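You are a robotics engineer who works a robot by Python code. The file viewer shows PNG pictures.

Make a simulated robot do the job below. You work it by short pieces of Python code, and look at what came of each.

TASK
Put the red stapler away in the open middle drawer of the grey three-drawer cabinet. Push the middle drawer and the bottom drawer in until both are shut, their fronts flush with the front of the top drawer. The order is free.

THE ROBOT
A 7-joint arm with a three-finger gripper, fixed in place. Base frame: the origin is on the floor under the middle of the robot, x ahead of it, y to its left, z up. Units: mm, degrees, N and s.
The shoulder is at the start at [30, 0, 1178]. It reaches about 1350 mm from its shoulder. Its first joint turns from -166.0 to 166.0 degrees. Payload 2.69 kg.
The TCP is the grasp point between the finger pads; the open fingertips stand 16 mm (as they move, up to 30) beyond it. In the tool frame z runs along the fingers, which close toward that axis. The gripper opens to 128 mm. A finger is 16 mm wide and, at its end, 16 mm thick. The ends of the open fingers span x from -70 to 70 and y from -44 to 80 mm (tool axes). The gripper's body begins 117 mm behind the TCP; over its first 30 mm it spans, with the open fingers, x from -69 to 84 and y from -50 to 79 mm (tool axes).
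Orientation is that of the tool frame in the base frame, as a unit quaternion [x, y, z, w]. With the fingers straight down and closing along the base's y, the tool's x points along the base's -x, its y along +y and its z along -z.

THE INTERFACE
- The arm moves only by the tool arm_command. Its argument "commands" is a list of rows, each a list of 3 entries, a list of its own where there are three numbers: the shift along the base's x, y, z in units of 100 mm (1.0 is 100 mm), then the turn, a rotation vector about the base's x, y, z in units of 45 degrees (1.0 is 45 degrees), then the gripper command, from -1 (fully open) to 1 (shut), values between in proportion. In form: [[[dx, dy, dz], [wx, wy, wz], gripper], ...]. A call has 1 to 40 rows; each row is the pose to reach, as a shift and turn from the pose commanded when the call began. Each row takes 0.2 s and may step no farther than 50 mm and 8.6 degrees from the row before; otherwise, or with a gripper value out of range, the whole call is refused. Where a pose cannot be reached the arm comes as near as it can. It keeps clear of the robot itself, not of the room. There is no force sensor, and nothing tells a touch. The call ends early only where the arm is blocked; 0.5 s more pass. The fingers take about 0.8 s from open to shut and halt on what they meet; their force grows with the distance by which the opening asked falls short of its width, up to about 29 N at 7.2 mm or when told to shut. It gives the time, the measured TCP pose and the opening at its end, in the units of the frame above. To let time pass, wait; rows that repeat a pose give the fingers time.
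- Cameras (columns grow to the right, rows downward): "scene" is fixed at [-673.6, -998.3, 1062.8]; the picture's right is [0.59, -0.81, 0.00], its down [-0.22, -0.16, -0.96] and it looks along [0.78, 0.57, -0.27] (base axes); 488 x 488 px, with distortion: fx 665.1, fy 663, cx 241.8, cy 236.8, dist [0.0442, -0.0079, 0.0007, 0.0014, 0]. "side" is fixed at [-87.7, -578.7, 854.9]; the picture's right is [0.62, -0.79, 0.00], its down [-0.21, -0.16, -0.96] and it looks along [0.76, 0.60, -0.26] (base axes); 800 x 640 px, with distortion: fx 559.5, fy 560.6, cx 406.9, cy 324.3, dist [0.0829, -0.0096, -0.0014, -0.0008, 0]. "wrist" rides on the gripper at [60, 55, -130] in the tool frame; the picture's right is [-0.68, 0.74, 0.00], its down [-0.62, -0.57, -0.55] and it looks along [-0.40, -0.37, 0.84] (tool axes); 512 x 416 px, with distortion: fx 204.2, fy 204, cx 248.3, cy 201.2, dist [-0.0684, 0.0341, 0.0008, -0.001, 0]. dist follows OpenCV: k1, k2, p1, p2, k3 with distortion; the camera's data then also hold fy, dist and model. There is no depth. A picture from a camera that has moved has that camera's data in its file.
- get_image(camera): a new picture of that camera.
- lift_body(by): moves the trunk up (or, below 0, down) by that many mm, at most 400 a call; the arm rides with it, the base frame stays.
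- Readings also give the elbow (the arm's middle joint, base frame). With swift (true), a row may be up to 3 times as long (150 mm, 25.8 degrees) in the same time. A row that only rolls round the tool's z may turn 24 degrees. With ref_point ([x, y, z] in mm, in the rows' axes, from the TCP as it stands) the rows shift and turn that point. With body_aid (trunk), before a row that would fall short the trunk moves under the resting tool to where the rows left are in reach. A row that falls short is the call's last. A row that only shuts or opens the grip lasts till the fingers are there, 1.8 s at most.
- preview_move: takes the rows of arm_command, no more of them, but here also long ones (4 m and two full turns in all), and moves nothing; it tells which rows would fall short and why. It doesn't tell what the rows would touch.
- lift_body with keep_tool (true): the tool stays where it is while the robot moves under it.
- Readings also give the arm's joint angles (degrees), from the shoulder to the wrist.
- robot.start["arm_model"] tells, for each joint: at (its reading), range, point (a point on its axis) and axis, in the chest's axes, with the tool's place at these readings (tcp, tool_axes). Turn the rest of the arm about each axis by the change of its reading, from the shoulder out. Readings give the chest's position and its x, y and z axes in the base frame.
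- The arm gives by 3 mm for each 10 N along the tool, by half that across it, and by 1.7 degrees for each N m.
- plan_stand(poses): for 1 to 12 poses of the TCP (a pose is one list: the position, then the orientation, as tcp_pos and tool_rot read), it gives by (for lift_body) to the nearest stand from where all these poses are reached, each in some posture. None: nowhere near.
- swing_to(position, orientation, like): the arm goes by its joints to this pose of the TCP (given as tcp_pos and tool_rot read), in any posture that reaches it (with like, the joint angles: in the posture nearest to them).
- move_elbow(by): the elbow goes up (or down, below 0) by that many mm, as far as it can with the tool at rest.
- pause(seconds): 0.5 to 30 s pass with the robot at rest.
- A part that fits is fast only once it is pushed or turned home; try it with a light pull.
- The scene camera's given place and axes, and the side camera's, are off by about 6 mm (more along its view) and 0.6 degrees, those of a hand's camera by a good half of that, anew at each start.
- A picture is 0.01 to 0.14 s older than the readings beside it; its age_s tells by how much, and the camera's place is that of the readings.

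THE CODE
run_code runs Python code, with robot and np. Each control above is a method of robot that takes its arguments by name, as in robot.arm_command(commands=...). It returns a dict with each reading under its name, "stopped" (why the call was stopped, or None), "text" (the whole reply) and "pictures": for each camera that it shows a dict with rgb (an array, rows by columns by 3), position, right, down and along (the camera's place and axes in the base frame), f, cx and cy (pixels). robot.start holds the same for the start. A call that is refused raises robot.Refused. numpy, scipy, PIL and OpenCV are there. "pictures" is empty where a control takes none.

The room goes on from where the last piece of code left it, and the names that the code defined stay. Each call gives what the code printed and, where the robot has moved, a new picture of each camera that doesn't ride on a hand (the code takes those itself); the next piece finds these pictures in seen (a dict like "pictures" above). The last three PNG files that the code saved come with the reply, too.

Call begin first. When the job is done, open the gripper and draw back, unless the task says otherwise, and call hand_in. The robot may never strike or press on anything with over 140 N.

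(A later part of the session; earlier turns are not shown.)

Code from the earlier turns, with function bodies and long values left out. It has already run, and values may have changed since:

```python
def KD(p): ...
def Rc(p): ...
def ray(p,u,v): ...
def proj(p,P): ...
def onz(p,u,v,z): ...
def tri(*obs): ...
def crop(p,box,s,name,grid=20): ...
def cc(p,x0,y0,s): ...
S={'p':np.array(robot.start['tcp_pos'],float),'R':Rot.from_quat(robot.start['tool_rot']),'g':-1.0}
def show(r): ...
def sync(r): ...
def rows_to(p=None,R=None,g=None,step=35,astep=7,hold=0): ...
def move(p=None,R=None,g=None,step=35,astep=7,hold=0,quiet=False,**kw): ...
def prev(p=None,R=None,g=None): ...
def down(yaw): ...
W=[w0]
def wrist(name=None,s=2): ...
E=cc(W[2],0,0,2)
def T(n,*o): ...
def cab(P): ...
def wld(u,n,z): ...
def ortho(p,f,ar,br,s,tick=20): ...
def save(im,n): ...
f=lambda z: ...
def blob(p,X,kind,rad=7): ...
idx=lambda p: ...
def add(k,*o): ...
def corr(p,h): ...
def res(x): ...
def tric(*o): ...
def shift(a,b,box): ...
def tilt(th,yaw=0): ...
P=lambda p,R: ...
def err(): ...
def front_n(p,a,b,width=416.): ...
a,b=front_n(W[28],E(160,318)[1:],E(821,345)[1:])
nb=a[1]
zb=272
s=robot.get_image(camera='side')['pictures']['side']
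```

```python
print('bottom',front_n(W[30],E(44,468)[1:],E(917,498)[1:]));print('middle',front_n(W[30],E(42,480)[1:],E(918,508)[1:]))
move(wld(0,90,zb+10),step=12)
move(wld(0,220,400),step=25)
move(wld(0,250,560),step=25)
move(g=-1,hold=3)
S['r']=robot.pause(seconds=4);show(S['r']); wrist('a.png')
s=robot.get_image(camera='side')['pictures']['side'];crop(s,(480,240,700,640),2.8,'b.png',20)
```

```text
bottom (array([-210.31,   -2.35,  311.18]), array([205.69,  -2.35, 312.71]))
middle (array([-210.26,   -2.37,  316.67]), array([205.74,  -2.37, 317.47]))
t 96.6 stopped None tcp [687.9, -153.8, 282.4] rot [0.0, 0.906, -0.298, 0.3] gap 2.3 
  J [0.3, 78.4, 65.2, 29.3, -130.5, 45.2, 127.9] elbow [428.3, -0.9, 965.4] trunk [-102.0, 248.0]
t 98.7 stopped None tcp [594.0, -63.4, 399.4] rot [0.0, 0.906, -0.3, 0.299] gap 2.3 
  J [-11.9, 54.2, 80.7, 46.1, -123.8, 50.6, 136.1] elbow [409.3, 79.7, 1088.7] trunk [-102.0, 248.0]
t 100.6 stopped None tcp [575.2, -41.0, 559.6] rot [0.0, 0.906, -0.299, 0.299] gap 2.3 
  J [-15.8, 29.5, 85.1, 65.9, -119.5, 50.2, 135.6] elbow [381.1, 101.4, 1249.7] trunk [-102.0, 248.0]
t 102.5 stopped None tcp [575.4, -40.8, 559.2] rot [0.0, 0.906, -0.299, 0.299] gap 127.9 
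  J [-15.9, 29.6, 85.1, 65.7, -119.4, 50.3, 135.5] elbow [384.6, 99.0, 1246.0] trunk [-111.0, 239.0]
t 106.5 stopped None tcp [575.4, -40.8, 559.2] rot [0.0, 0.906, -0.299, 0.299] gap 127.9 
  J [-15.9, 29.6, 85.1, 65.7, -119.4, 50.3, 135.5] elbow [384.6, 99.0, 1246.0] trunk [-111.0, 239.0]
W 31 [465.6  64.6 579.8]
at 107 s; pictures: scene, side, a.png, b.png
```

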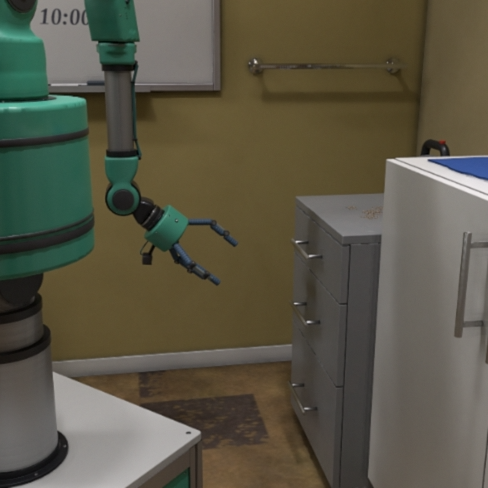

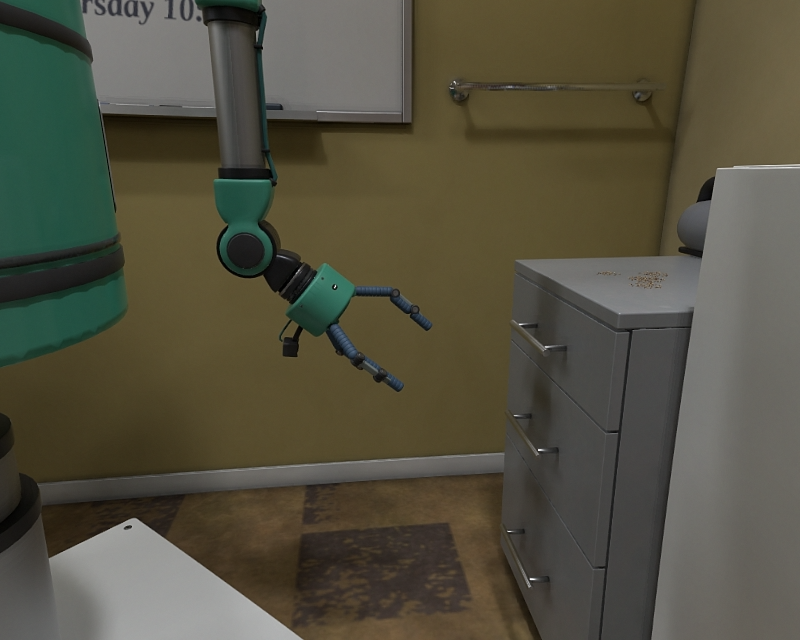

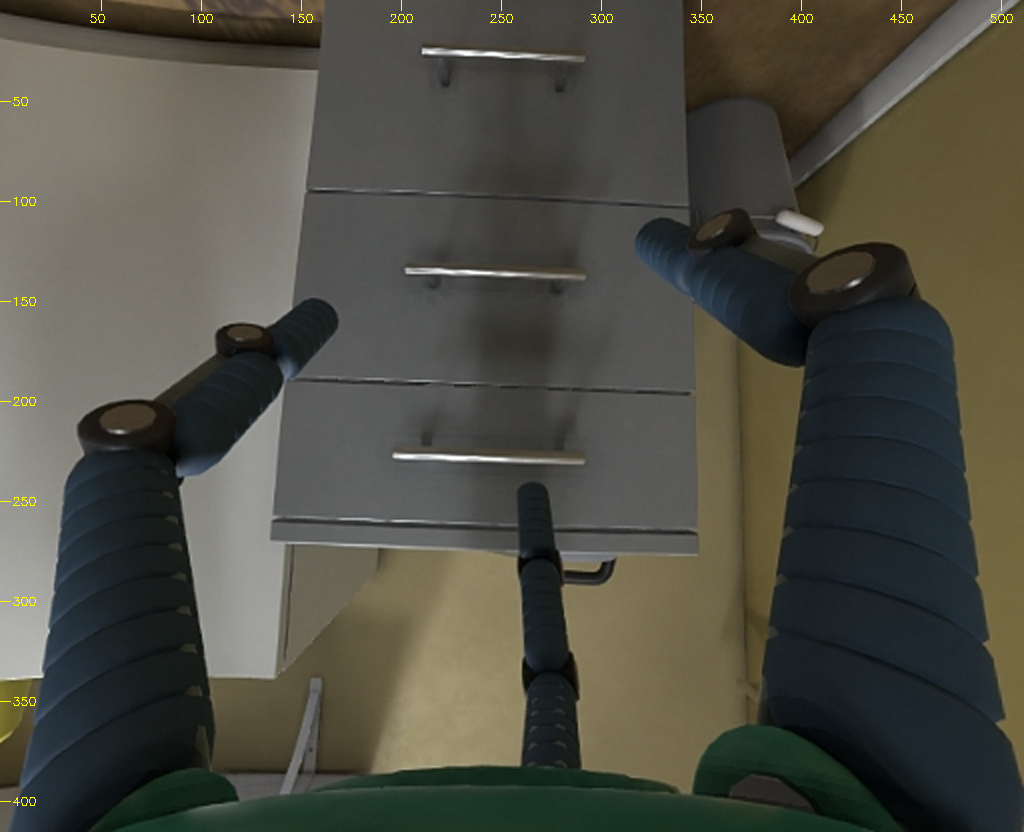

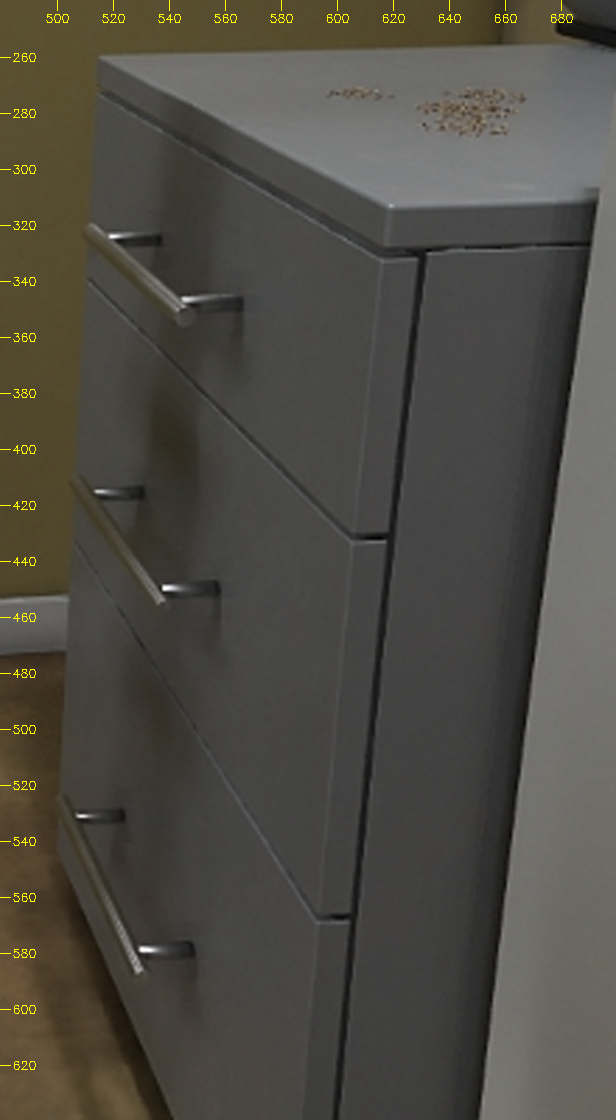

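Request:
hand_in()

```text
Handed in.
```

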